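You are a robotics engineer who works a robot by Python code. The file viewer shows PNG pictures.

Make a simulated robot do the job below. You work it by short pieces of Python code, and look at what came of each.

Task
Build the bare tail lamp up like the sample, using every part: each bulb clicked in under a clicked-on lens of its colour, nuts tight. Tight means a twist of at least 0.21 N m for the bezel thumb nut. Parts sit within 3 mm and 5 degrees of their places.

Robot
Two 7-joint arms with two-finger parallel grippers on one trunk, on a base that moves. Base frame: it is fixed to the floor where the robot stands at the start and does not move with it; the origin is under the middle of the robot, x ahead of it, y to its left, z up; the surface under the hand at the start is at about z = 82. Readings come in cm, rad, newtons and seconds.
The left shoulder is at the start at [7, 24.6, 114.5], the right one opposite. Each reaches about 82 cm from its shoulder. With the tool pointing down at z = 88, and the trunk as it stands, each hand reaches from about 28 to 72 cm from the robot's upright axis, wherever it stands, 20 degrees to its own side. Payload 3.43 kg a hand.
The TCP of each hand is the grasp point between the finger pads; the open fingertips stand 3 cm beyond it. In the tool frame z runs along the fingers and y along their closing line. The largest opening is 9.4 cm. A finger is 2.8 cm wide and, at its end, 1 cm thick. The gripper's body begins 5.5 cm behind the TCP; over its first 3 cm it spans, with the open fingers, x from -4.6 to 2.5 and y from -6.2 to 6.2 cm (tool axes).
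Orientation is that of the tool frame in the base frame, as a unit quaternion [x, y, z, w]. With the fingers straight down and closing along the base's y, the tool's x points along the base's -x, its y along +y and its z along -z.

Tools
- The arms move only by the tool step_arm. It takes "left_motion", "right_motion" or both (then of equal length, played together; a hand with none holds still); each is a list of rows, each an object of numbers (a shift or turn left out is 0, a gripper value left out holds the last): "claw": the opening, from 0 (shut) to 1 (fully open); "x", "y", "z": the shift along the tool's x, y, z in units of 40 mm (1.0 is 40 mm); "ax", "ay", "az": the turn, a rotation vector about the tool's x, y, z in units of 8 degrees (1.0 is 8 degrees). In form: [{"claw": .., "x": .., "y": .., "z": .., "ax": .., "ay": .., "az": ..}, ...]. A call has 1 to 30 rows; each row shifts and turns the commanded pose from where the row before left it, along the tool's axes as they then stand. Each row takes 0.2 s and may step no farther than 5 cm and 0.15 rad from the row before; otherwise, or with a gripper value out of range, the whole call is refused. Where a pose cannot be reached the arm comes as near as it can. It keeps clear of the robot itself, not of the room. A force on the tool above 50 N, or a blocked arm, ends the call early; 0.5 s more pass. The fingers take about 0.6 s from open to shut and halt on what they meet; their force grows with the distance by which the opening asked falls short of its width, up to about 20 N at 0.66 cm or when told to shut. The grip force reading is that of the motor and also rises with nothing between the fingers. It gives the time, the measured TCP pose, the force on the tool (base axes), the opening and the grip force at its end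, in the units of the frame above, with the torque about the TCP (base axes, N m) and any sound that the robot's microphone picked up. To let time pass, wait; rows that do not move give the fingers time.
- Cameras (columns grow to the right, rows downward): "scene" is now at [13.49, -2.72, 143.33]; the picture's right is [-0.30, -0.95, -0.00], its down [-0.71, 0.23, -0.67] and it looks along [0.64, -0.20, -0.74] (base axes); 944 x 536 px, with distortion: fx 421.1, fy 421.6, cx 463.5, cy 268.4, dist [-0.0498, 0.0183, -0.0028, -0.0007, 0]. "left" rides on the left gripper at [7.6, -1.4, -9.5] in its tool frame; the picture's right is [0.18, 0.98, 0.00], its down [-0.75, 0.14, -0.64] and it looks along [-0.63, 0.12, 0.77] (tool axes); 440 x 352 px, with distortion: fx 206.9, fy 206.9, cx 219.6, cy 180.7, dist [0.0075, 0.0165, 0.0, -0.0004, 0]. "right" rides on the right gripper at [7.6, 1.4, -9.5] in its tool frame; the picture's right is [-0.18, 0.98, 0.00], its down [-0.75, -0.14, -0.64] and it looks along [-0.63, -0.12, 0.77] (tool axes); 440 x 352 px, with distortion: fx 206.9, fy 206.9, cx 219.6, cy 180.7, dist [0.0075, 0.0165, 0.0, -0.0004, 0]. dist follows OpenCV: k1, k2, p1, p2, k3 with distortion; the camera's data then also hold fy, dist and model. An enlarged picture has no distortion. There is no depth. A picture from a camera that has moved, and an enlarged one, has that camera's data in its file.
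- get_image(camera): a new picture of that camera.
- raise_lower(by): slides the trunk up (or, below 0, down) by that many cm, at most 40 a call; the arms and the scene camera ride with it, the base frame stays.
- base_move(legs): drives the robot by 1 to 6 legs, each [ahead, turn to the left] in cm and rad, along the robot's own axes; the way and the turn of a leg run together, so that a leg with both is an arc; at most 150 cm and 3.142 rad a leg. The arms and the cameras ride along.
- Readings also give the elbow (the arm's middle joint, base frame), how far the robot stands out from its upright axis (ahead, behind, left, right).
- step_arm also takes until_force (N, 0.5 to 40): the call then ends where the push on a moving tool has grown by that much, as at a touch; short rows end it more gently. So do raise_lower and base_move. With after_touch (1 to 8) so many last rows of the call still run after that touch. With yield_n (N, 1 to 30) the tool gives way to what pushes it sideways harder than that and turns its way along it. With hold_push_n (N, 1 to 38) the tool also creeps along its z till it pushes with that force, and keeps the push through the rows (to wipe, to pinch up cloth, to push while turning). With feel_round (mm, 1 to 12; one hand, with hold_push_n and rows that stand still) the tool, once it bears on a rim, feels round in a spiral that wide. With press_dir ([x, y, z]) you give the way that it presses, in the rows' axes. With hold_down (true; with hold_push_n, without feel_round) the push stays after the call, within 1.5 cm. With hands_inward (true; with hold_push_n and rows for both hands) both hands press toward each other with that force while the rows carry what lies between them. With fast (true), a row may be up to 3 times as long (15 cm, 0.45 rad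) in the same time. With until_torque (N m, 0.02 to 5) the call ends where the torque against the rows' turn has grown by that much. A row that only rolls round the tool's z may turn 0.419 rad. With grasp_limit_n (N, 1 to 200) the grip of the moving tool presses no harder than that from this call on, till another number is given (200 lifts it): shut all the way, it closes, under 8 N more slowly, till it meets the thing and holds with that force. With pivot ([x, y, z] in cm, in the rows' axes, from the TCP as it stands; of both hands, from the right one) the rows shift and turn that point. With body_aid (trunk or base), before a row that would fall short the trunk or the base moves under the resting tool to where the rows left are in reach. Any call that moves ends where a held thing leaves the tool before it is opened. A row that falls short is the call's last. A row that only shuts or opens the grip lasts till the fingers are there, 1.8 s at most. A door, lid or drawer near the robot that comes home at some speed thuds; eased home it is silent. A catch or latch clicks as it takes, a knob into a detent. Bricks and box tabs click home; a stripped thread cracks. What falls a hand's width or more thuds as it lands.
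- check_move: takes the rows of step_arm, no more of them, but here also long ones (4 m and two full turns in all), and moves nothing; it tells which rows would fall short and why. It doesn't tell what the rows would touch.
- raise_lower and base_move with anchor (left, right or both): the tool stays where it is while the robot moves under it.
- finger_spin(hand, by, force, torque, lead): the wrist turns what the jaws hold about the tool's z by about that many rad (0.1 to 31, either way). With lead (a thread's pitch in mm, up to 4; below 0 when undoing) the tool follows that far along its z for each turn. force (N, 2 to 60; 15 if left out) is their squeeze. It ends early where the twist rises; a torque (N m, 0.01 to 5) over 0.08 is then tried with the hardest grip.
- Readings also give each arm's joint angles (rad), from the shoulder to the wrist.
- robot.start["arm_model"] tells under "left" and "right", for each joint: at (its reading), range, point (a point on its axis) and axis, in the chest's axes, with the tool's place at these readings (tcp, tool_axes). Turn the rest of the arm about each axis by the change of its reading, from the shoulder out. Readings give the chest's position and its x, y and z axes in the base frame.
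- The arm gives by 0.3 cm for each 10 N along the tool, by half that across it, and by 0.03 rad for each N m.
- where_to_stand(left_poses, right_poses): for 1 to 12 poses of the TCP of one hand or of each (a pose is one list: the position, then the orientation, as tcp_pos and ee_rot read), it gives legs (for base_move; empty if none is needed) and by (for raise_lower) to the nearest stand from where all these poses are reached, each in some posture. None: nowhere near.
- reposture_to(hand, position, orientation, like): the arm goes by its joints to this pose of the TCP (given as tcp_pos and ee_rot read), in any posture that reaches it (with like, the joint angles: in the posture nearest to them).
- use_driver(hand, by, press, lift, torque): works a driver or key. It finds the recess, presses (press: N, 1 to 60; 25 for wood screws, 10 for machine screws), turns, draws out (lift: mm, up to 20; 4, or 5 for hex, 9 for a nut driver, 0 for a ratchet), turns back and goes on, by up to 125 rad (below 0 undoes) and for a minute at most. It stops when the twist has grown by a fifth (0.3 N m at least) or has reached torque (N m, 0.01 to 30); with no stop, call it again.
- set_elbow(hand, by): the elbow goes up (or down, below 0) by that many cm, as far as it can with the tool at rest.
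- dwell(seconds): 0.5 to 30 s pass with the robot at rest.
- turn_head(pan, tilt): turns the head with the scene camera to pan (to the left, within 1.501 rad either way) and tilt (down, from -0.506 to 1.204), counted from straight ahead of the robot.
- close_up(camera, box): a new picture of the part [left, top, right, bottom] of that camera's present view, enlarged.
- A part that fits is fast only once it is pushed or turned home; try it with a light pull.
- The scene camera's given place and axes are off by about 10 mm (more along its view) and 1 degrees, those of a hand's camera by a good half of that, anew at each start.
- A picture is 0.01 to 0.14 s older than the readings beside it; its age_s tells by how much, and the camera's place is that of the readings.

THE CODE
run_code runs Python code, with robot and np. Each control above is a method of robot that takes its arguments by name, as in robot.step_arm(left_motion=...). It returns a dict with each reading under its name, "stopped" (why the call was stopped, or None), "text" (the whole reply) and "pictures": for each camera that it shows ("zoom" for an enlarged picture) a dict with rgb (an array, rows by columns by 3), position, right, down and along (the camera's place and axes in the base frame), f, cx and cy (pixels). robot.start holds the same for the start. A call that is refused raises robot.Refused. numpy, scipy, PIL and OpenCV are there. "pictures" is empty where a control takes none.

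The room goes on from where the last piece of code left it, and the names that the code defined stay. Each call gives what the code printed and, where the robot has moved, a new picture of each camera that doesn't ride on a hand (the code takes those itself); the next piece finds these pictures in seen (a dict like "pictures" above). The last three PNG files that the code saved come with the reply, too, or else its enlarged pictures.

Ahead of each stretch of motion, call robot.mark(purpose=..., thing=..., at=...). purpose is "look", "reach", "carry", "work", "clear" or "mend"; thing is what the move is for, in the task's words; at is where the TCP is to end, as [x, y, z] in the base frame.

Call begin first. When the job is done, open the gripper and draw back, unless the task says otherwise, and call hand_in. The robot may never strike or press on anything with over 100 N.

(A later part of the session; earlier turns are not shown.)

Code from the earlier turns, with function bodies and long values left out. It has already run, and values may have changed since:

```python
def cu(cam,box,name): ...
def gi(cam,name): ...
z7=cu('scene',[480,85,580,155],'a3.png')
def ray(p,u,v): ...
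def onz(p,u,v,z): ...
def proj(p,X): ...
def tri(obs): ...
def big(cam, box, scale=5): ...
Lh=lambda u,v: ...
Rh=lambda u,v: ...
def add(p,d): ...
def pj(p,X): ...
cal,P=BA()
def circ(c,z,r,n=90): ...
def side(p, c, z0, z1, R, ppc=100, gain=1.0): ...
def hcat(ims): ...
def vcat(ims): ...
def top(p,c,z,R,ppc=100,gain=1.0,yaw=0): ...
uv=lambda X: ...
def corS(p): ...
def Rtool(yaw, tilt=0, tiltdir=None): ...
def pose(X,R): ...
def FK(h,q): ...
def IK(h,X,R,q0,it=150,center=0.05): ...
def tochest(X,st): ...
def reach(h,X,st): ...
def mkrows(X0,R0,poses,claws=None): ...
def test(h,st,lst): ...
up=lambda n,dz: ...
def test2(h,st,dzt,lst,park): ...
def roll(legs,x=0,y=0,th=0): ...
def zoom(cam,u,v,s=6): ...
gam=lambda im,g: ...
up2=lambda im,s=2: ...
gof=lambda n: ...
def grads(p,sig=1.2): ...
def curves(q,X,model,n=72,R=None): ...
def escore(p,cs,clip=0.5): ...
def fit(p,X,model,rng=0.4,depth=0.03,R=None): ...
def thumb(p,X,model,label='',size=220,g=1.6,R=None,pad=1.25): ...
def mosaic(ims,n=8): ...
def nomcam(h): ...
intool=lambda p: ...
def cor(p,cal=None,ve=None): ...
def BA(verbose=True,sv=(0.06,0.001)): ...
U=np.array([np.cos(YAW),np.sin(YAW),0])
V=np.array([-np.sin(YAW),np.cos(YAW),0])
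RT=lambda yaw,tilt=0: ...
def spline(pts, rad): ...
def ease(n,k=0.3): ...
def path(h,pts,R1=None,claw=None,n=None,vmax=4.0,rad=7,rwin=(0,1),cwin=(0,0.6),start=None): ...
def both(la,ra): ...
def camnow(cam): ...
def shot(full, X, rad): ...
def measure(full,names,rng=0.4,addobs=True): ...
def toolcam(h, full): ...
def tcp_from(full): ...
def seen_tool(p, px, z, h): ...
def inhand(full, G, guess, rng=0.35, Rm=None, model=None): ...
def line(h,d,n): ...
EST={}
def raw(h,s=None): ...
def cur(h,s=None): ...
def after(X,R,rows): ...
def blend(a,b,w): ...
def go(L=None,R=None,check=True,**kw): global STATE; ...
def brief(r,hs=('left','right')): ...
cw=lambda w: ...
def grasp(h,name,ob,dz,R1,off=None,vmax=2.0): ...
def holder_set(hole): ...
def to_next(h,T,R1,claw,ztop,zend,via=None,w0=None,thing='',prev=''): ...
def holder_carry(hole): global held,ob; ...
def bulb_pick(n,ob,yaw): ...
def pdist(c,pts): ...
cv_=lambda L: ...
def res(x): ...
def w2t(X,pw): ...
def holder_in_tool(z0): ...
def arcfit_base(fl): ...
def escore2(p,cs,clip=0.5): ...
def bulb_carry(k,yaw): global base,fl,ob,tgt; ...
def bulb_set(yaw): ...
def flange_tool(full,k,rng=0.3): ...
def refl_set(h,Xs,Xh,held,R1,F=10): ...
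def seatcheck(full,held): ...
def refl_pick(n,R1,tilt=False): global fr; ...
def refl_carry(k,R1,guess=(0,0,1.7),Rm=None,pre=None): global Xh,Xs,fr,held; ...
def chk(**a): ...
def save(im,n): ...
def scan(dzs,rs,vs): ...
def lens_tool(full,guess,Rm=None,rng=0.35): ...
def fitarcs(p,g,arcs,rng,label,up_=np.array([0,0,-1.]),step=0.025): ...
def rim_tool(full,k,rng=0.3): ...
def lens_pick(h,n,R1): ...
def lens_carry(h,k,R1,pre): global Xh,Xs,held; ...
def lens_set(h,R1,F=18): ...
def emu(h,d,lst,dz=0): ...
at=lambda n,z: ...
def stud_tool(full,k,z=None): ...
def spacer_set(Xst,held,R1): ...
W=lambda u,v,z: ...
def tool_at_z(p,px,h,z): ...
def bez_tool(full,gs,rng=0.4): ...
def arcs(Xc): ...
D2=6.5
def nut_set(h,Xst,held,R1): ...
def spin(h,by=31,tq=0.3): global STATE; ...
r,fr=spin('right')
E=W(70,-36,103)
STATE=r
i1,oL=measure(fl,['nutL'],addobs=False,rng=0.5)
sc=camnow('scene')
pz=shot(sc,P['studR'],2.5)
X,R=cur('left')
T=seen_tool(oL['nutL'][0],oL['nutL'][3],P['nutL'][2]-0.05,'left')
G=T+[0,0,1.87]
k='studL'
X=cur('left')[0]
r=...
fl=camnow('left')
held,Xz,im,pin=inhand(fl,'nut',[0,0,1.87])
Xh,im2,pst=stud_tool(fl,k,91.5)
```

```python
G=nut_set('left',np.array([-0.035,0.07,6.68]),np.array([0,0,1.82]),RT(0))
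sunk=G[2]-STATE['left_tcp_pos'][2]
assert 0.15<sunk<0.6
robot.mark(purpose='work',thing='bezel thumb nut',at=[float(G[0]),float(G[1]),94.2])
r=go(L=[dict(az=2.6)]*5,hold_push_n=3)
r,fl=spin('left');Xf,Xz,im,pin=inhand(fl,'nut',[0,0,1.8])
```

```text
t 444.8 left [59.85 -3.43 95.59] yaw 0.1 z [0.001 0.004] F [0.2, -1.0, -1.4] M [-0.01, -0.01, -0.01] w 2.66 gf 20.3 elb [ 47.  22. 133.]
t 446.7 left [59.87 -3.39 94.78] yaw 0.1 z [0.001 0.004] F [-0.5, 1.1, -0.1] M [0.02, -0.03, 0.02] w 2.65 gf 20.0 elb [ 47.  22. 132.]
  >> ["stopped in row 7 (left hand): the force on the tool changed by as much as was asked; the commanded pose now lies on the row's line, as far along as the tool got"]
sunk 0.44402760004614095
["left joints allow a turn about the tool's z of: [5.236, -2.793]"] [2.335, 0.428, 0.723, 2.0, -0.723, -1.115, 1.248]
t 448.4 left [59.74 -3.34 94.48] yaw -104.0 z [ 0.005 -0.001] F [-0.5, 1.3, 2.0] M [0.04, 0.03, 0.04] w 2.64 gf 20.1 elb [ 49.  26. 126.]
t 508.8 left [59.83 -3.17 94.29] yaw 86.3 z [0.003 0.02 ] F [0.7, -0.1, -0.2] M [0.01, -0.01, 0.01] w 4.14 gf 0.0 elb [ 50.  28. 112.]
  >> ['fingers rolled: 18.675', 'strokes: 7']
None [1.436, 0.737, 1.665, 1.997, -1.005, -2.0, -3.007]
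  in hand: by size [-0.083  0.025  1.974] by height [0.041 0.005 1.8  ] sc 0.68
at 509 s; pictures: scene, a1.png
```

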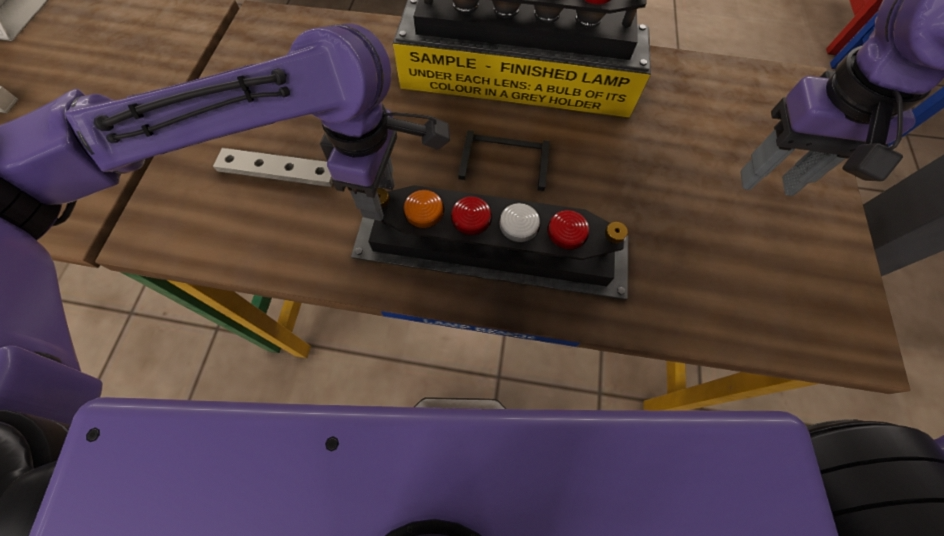

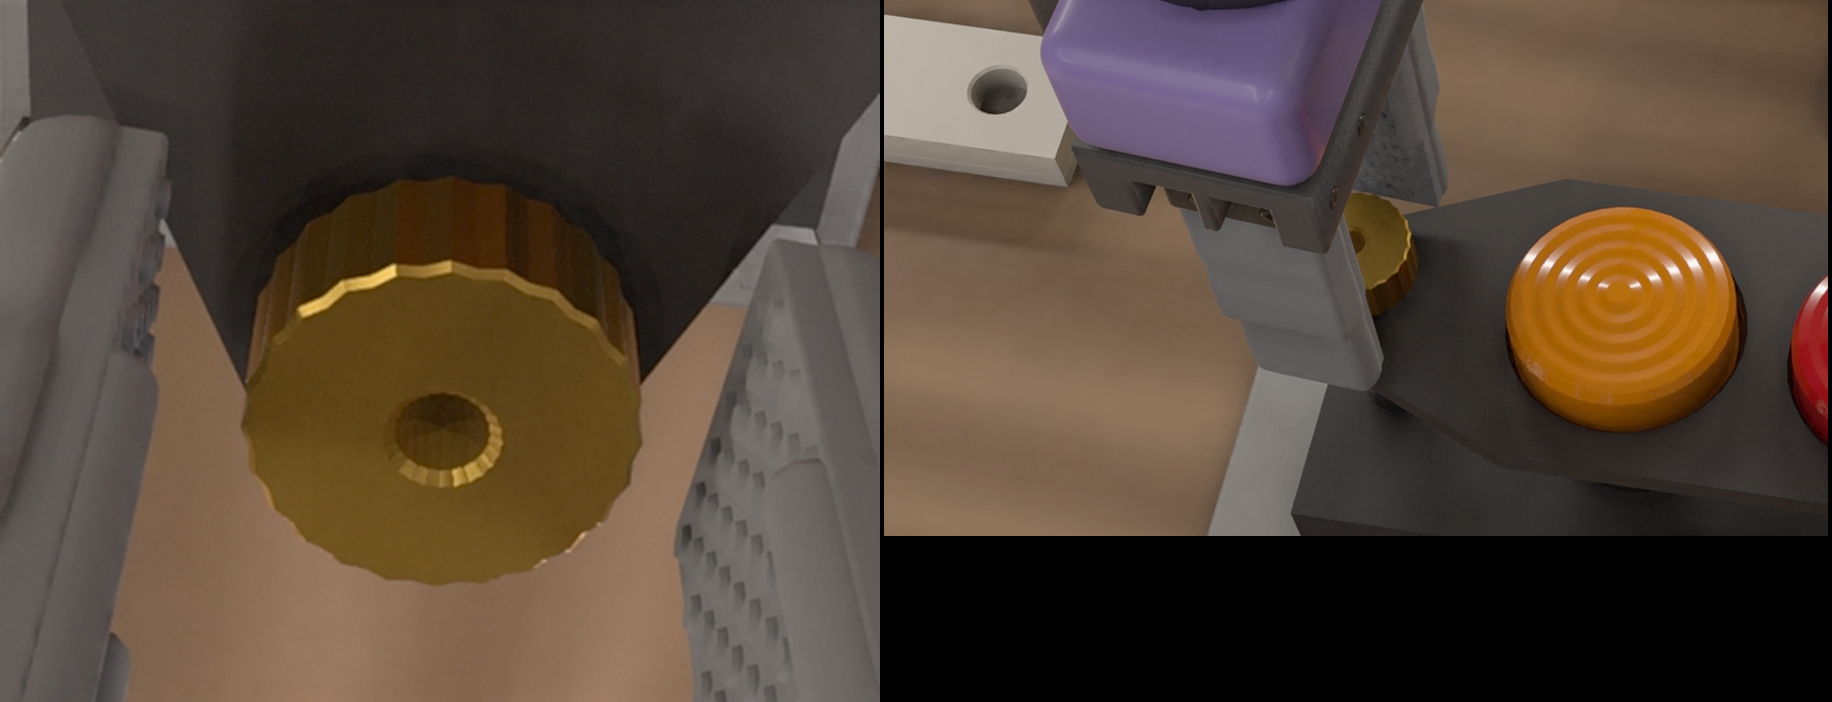

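```python
r,fl=spin('left');Xf,Xz,im,pin=inhand(fl,'nut',[0,0,1.8])
```

```text
t 541.1 left [59.83 -3.35 94.19] yaw 116.3 z [0.    0.023] F [0.7, -0.2, -0.5] M [-0.02, 0.0, -0.03] w 4.03 gf 0.1 elb [ 50.  28. 116.]
  >> ['fingers rolled: 5.585', 'strokes: 4', 'stopped: the twist at the wrist rose to the torque asked for']
the twist at the wrist rose to the torque asked for [1.621, 0.728, 1.466, 1.991, -0.993, -1.831, -2.559]
  in hand: by size [-0.19   0.018  1.892] by height [-0.124  0.008  1.8  ] sc 0.72
at 541 s; pictures: scene, a1.png
```

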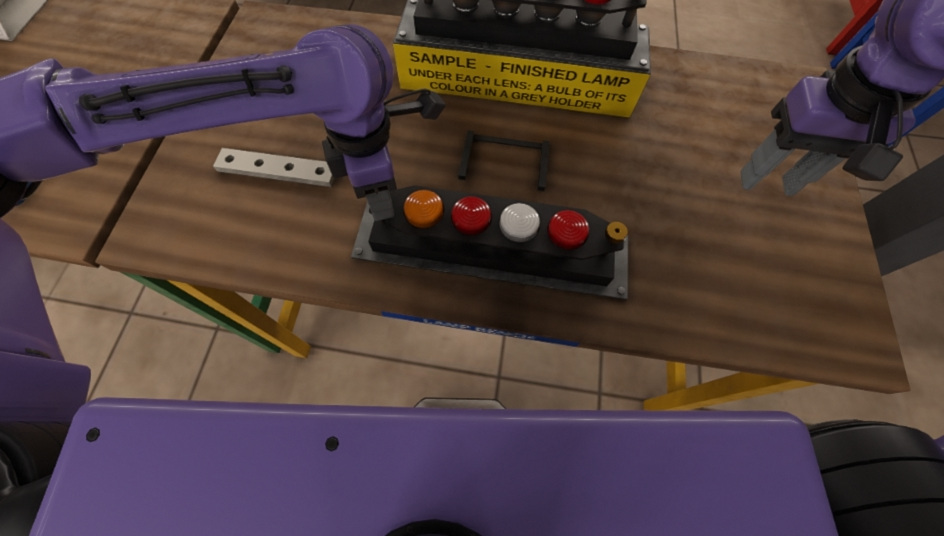

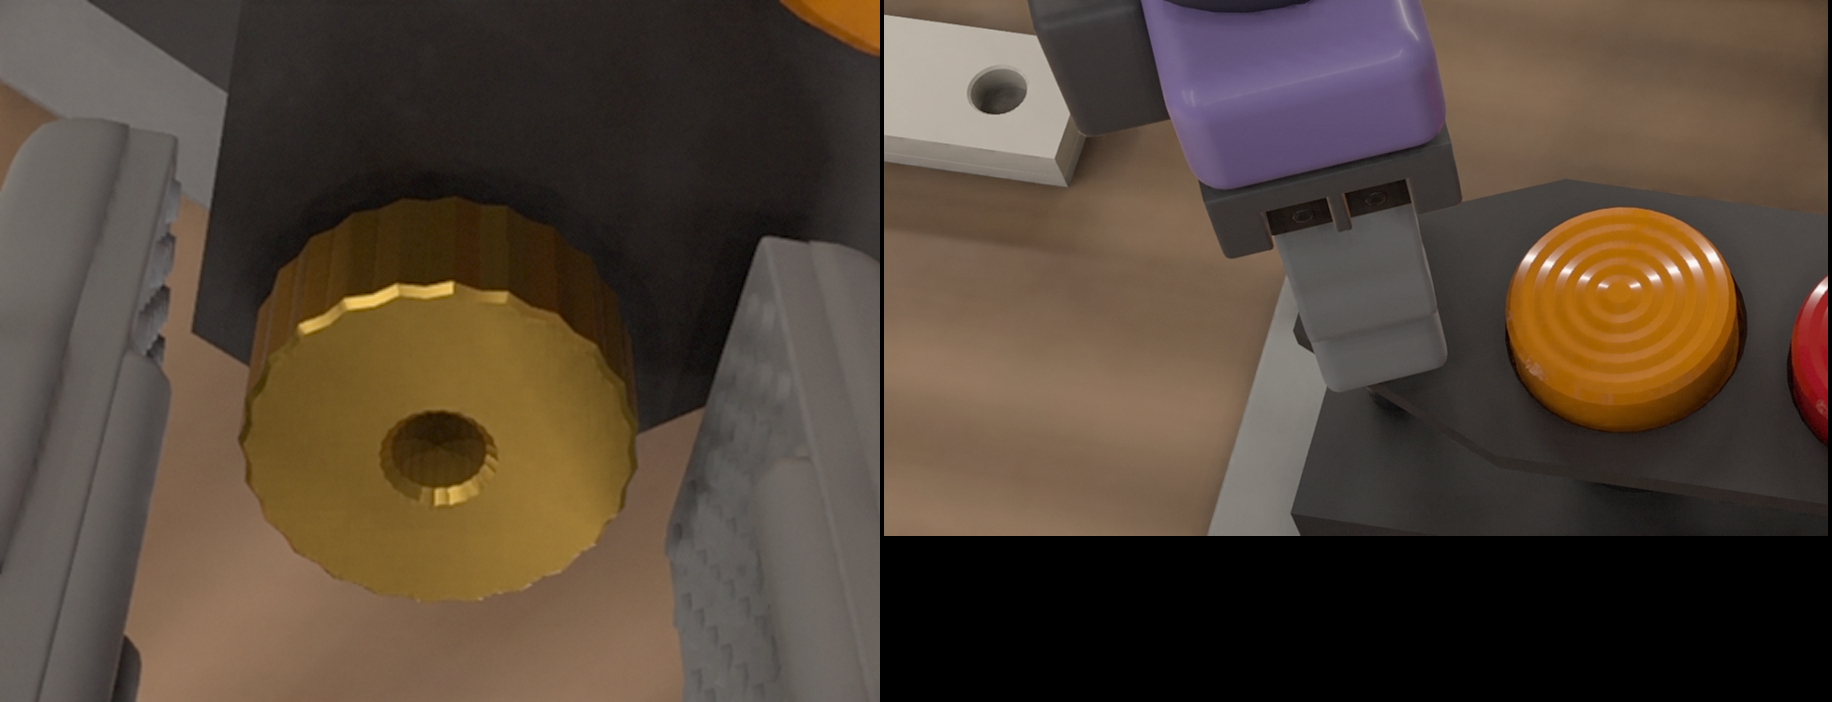

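```python
X,R=cur('left');E=W(62,32,104)
robot.mark(purpose='clear',thing='bezel thumb nut',at=list(E))
r=go(L=path('left',[X+[0,0,6],E],rad=4))
sc=camnow('scene');FIN=big('scene',[345,0,665,305],5);FIN['view']=sc['view']
save(gam(FIN['rgb'],1.35),'a1.png')
```

```text
t 543.5 left [ 67.93  15.53 104.13] yaw 116.2 z [0.    0.023] F [-0.1, 0.4, 0.1] M [-0.02, -0.02, -0.02] w 4.03 gf 0.1 elb [ 43.  37. 118.]
at 544 s; pictures: scene, a1.png
```

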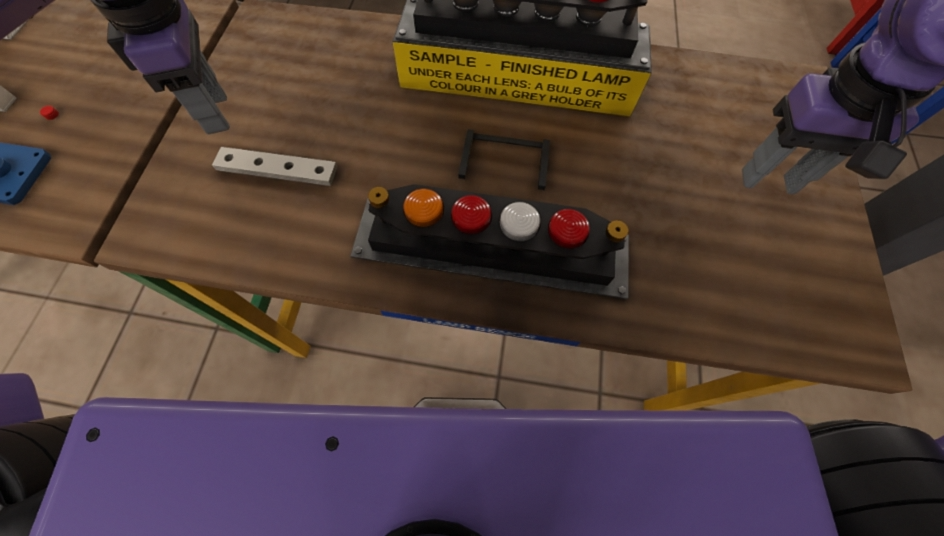

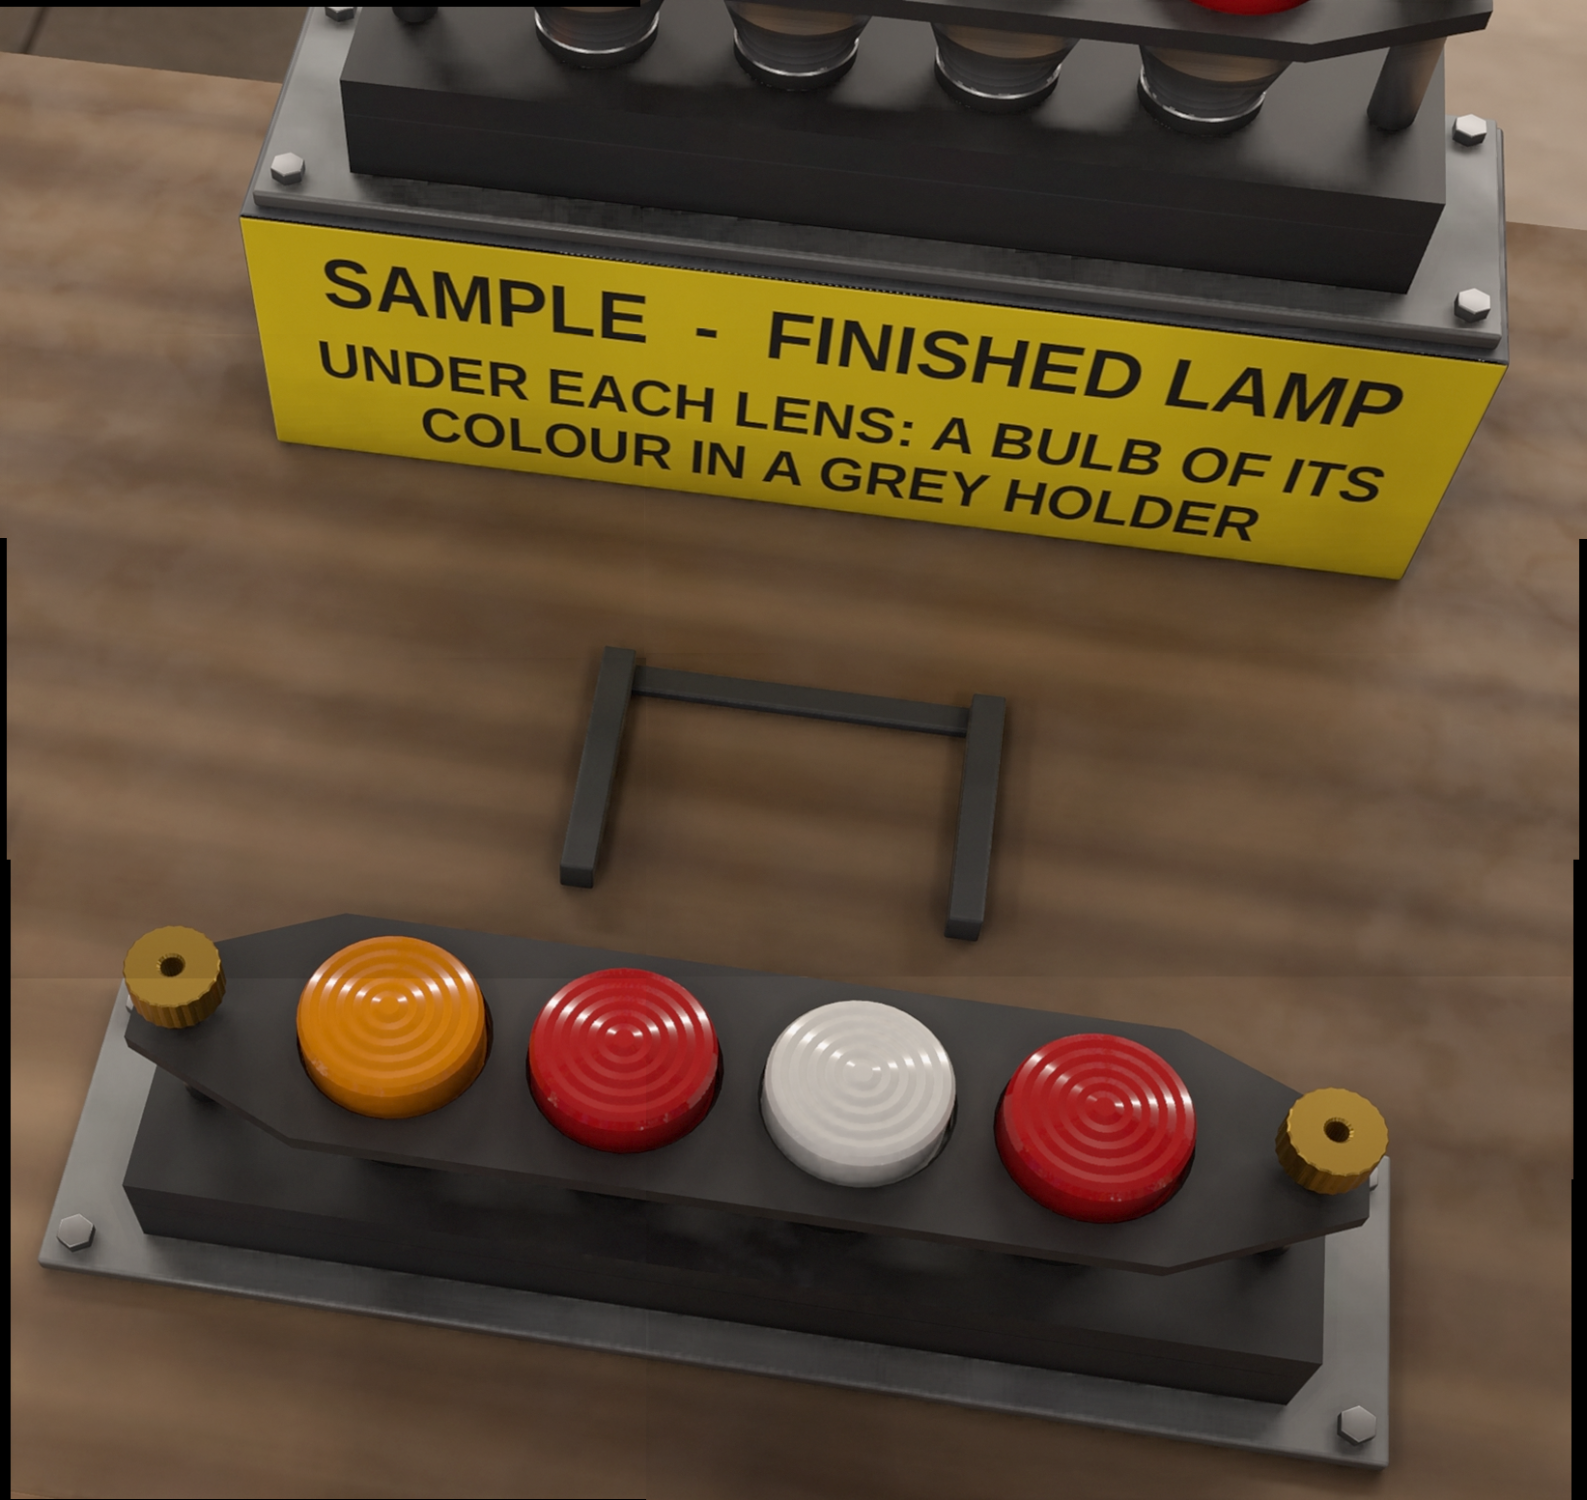

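```python
s_=min(1,1880/FIN['rgb'].shape[1],1500/FIN['rgb'].shape[0]);q=cor(FIN);px=lambda u,v:((u+.5)/s_-.5,(v+.5)/s_-.5)
off=np.mean([onz(q,*px(*a),P[n][2])-P[n] for n,a in[('bLN',(74,1231)),('bRN',(1358,1422))]],0);print('offset',off)
def height(q,pt,xy):
    o,d=ray(q,*pt);t=((np.array(xy)-o[:2])@d[:2])/(d[:2]@d[:2]);X=o+t*d;return round(X[2],2),round(float(np.linalg.norm(X[:2]-xy)),2)
for n,a in[('studL',(172,965)),('r1',(391,1003)),('r2',(625,1037)),('r3',(863,1071)),('r4',(1104,1105)),('studR',(1337,1131))]:
    z,e=height(q,px(*a),(P[n]+off)[:2]);print(n,'over the bolts',round(z-P['bLN'][2],2),'side',e)
# the sample, in the first enlarged pictures
z7['cam']='scene';z7['view']='BS';qs=cor(z7)
zb=P['bLN'][2]+(P['sgTR'][2]-P['sgBR'][2])+0.2
B=onz(qs,716,505,zb);B2=onz(qs,660,343,zb);print(uv(B),uv(B2),uv(P['bRN']),uv(P['bRF']))
for n,a in[('studR',(607,108)),('r4',(377,130)),('r3',(128,132))]:
    z,e=height(qs,a,((B+B2)/2+P[n]-(P['bRN']+P['bRF'])/2)[:2]);print('sample',n,round(z-zb,2),e)
```

```text
offset [-0.009  0.031  0.   ]
studL over the bolts 9.56 side 0.04
r1 over the bolts 9.13 side 0.16
r2 over the bolts 9.07 side 0.07
r3 over the bolts 9.17 side 0.09
r4 over the bolts 9.15 side 0.03
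studR over the bolts 9.54 side 0.0
[ 91.285 -25.239  92.917] [100.112 -25.254  92.917] [ 54.3   -25.293  82.889] [ 63.089 -25.289  82.889]
sample studR 9.64 0.02
sample r4 9.08 0.07
sample r3 9.11 0.06
at 544 s; pictures: none, as the robot has not moved
```

Request:
hand_in()

```text
Handed in.
```

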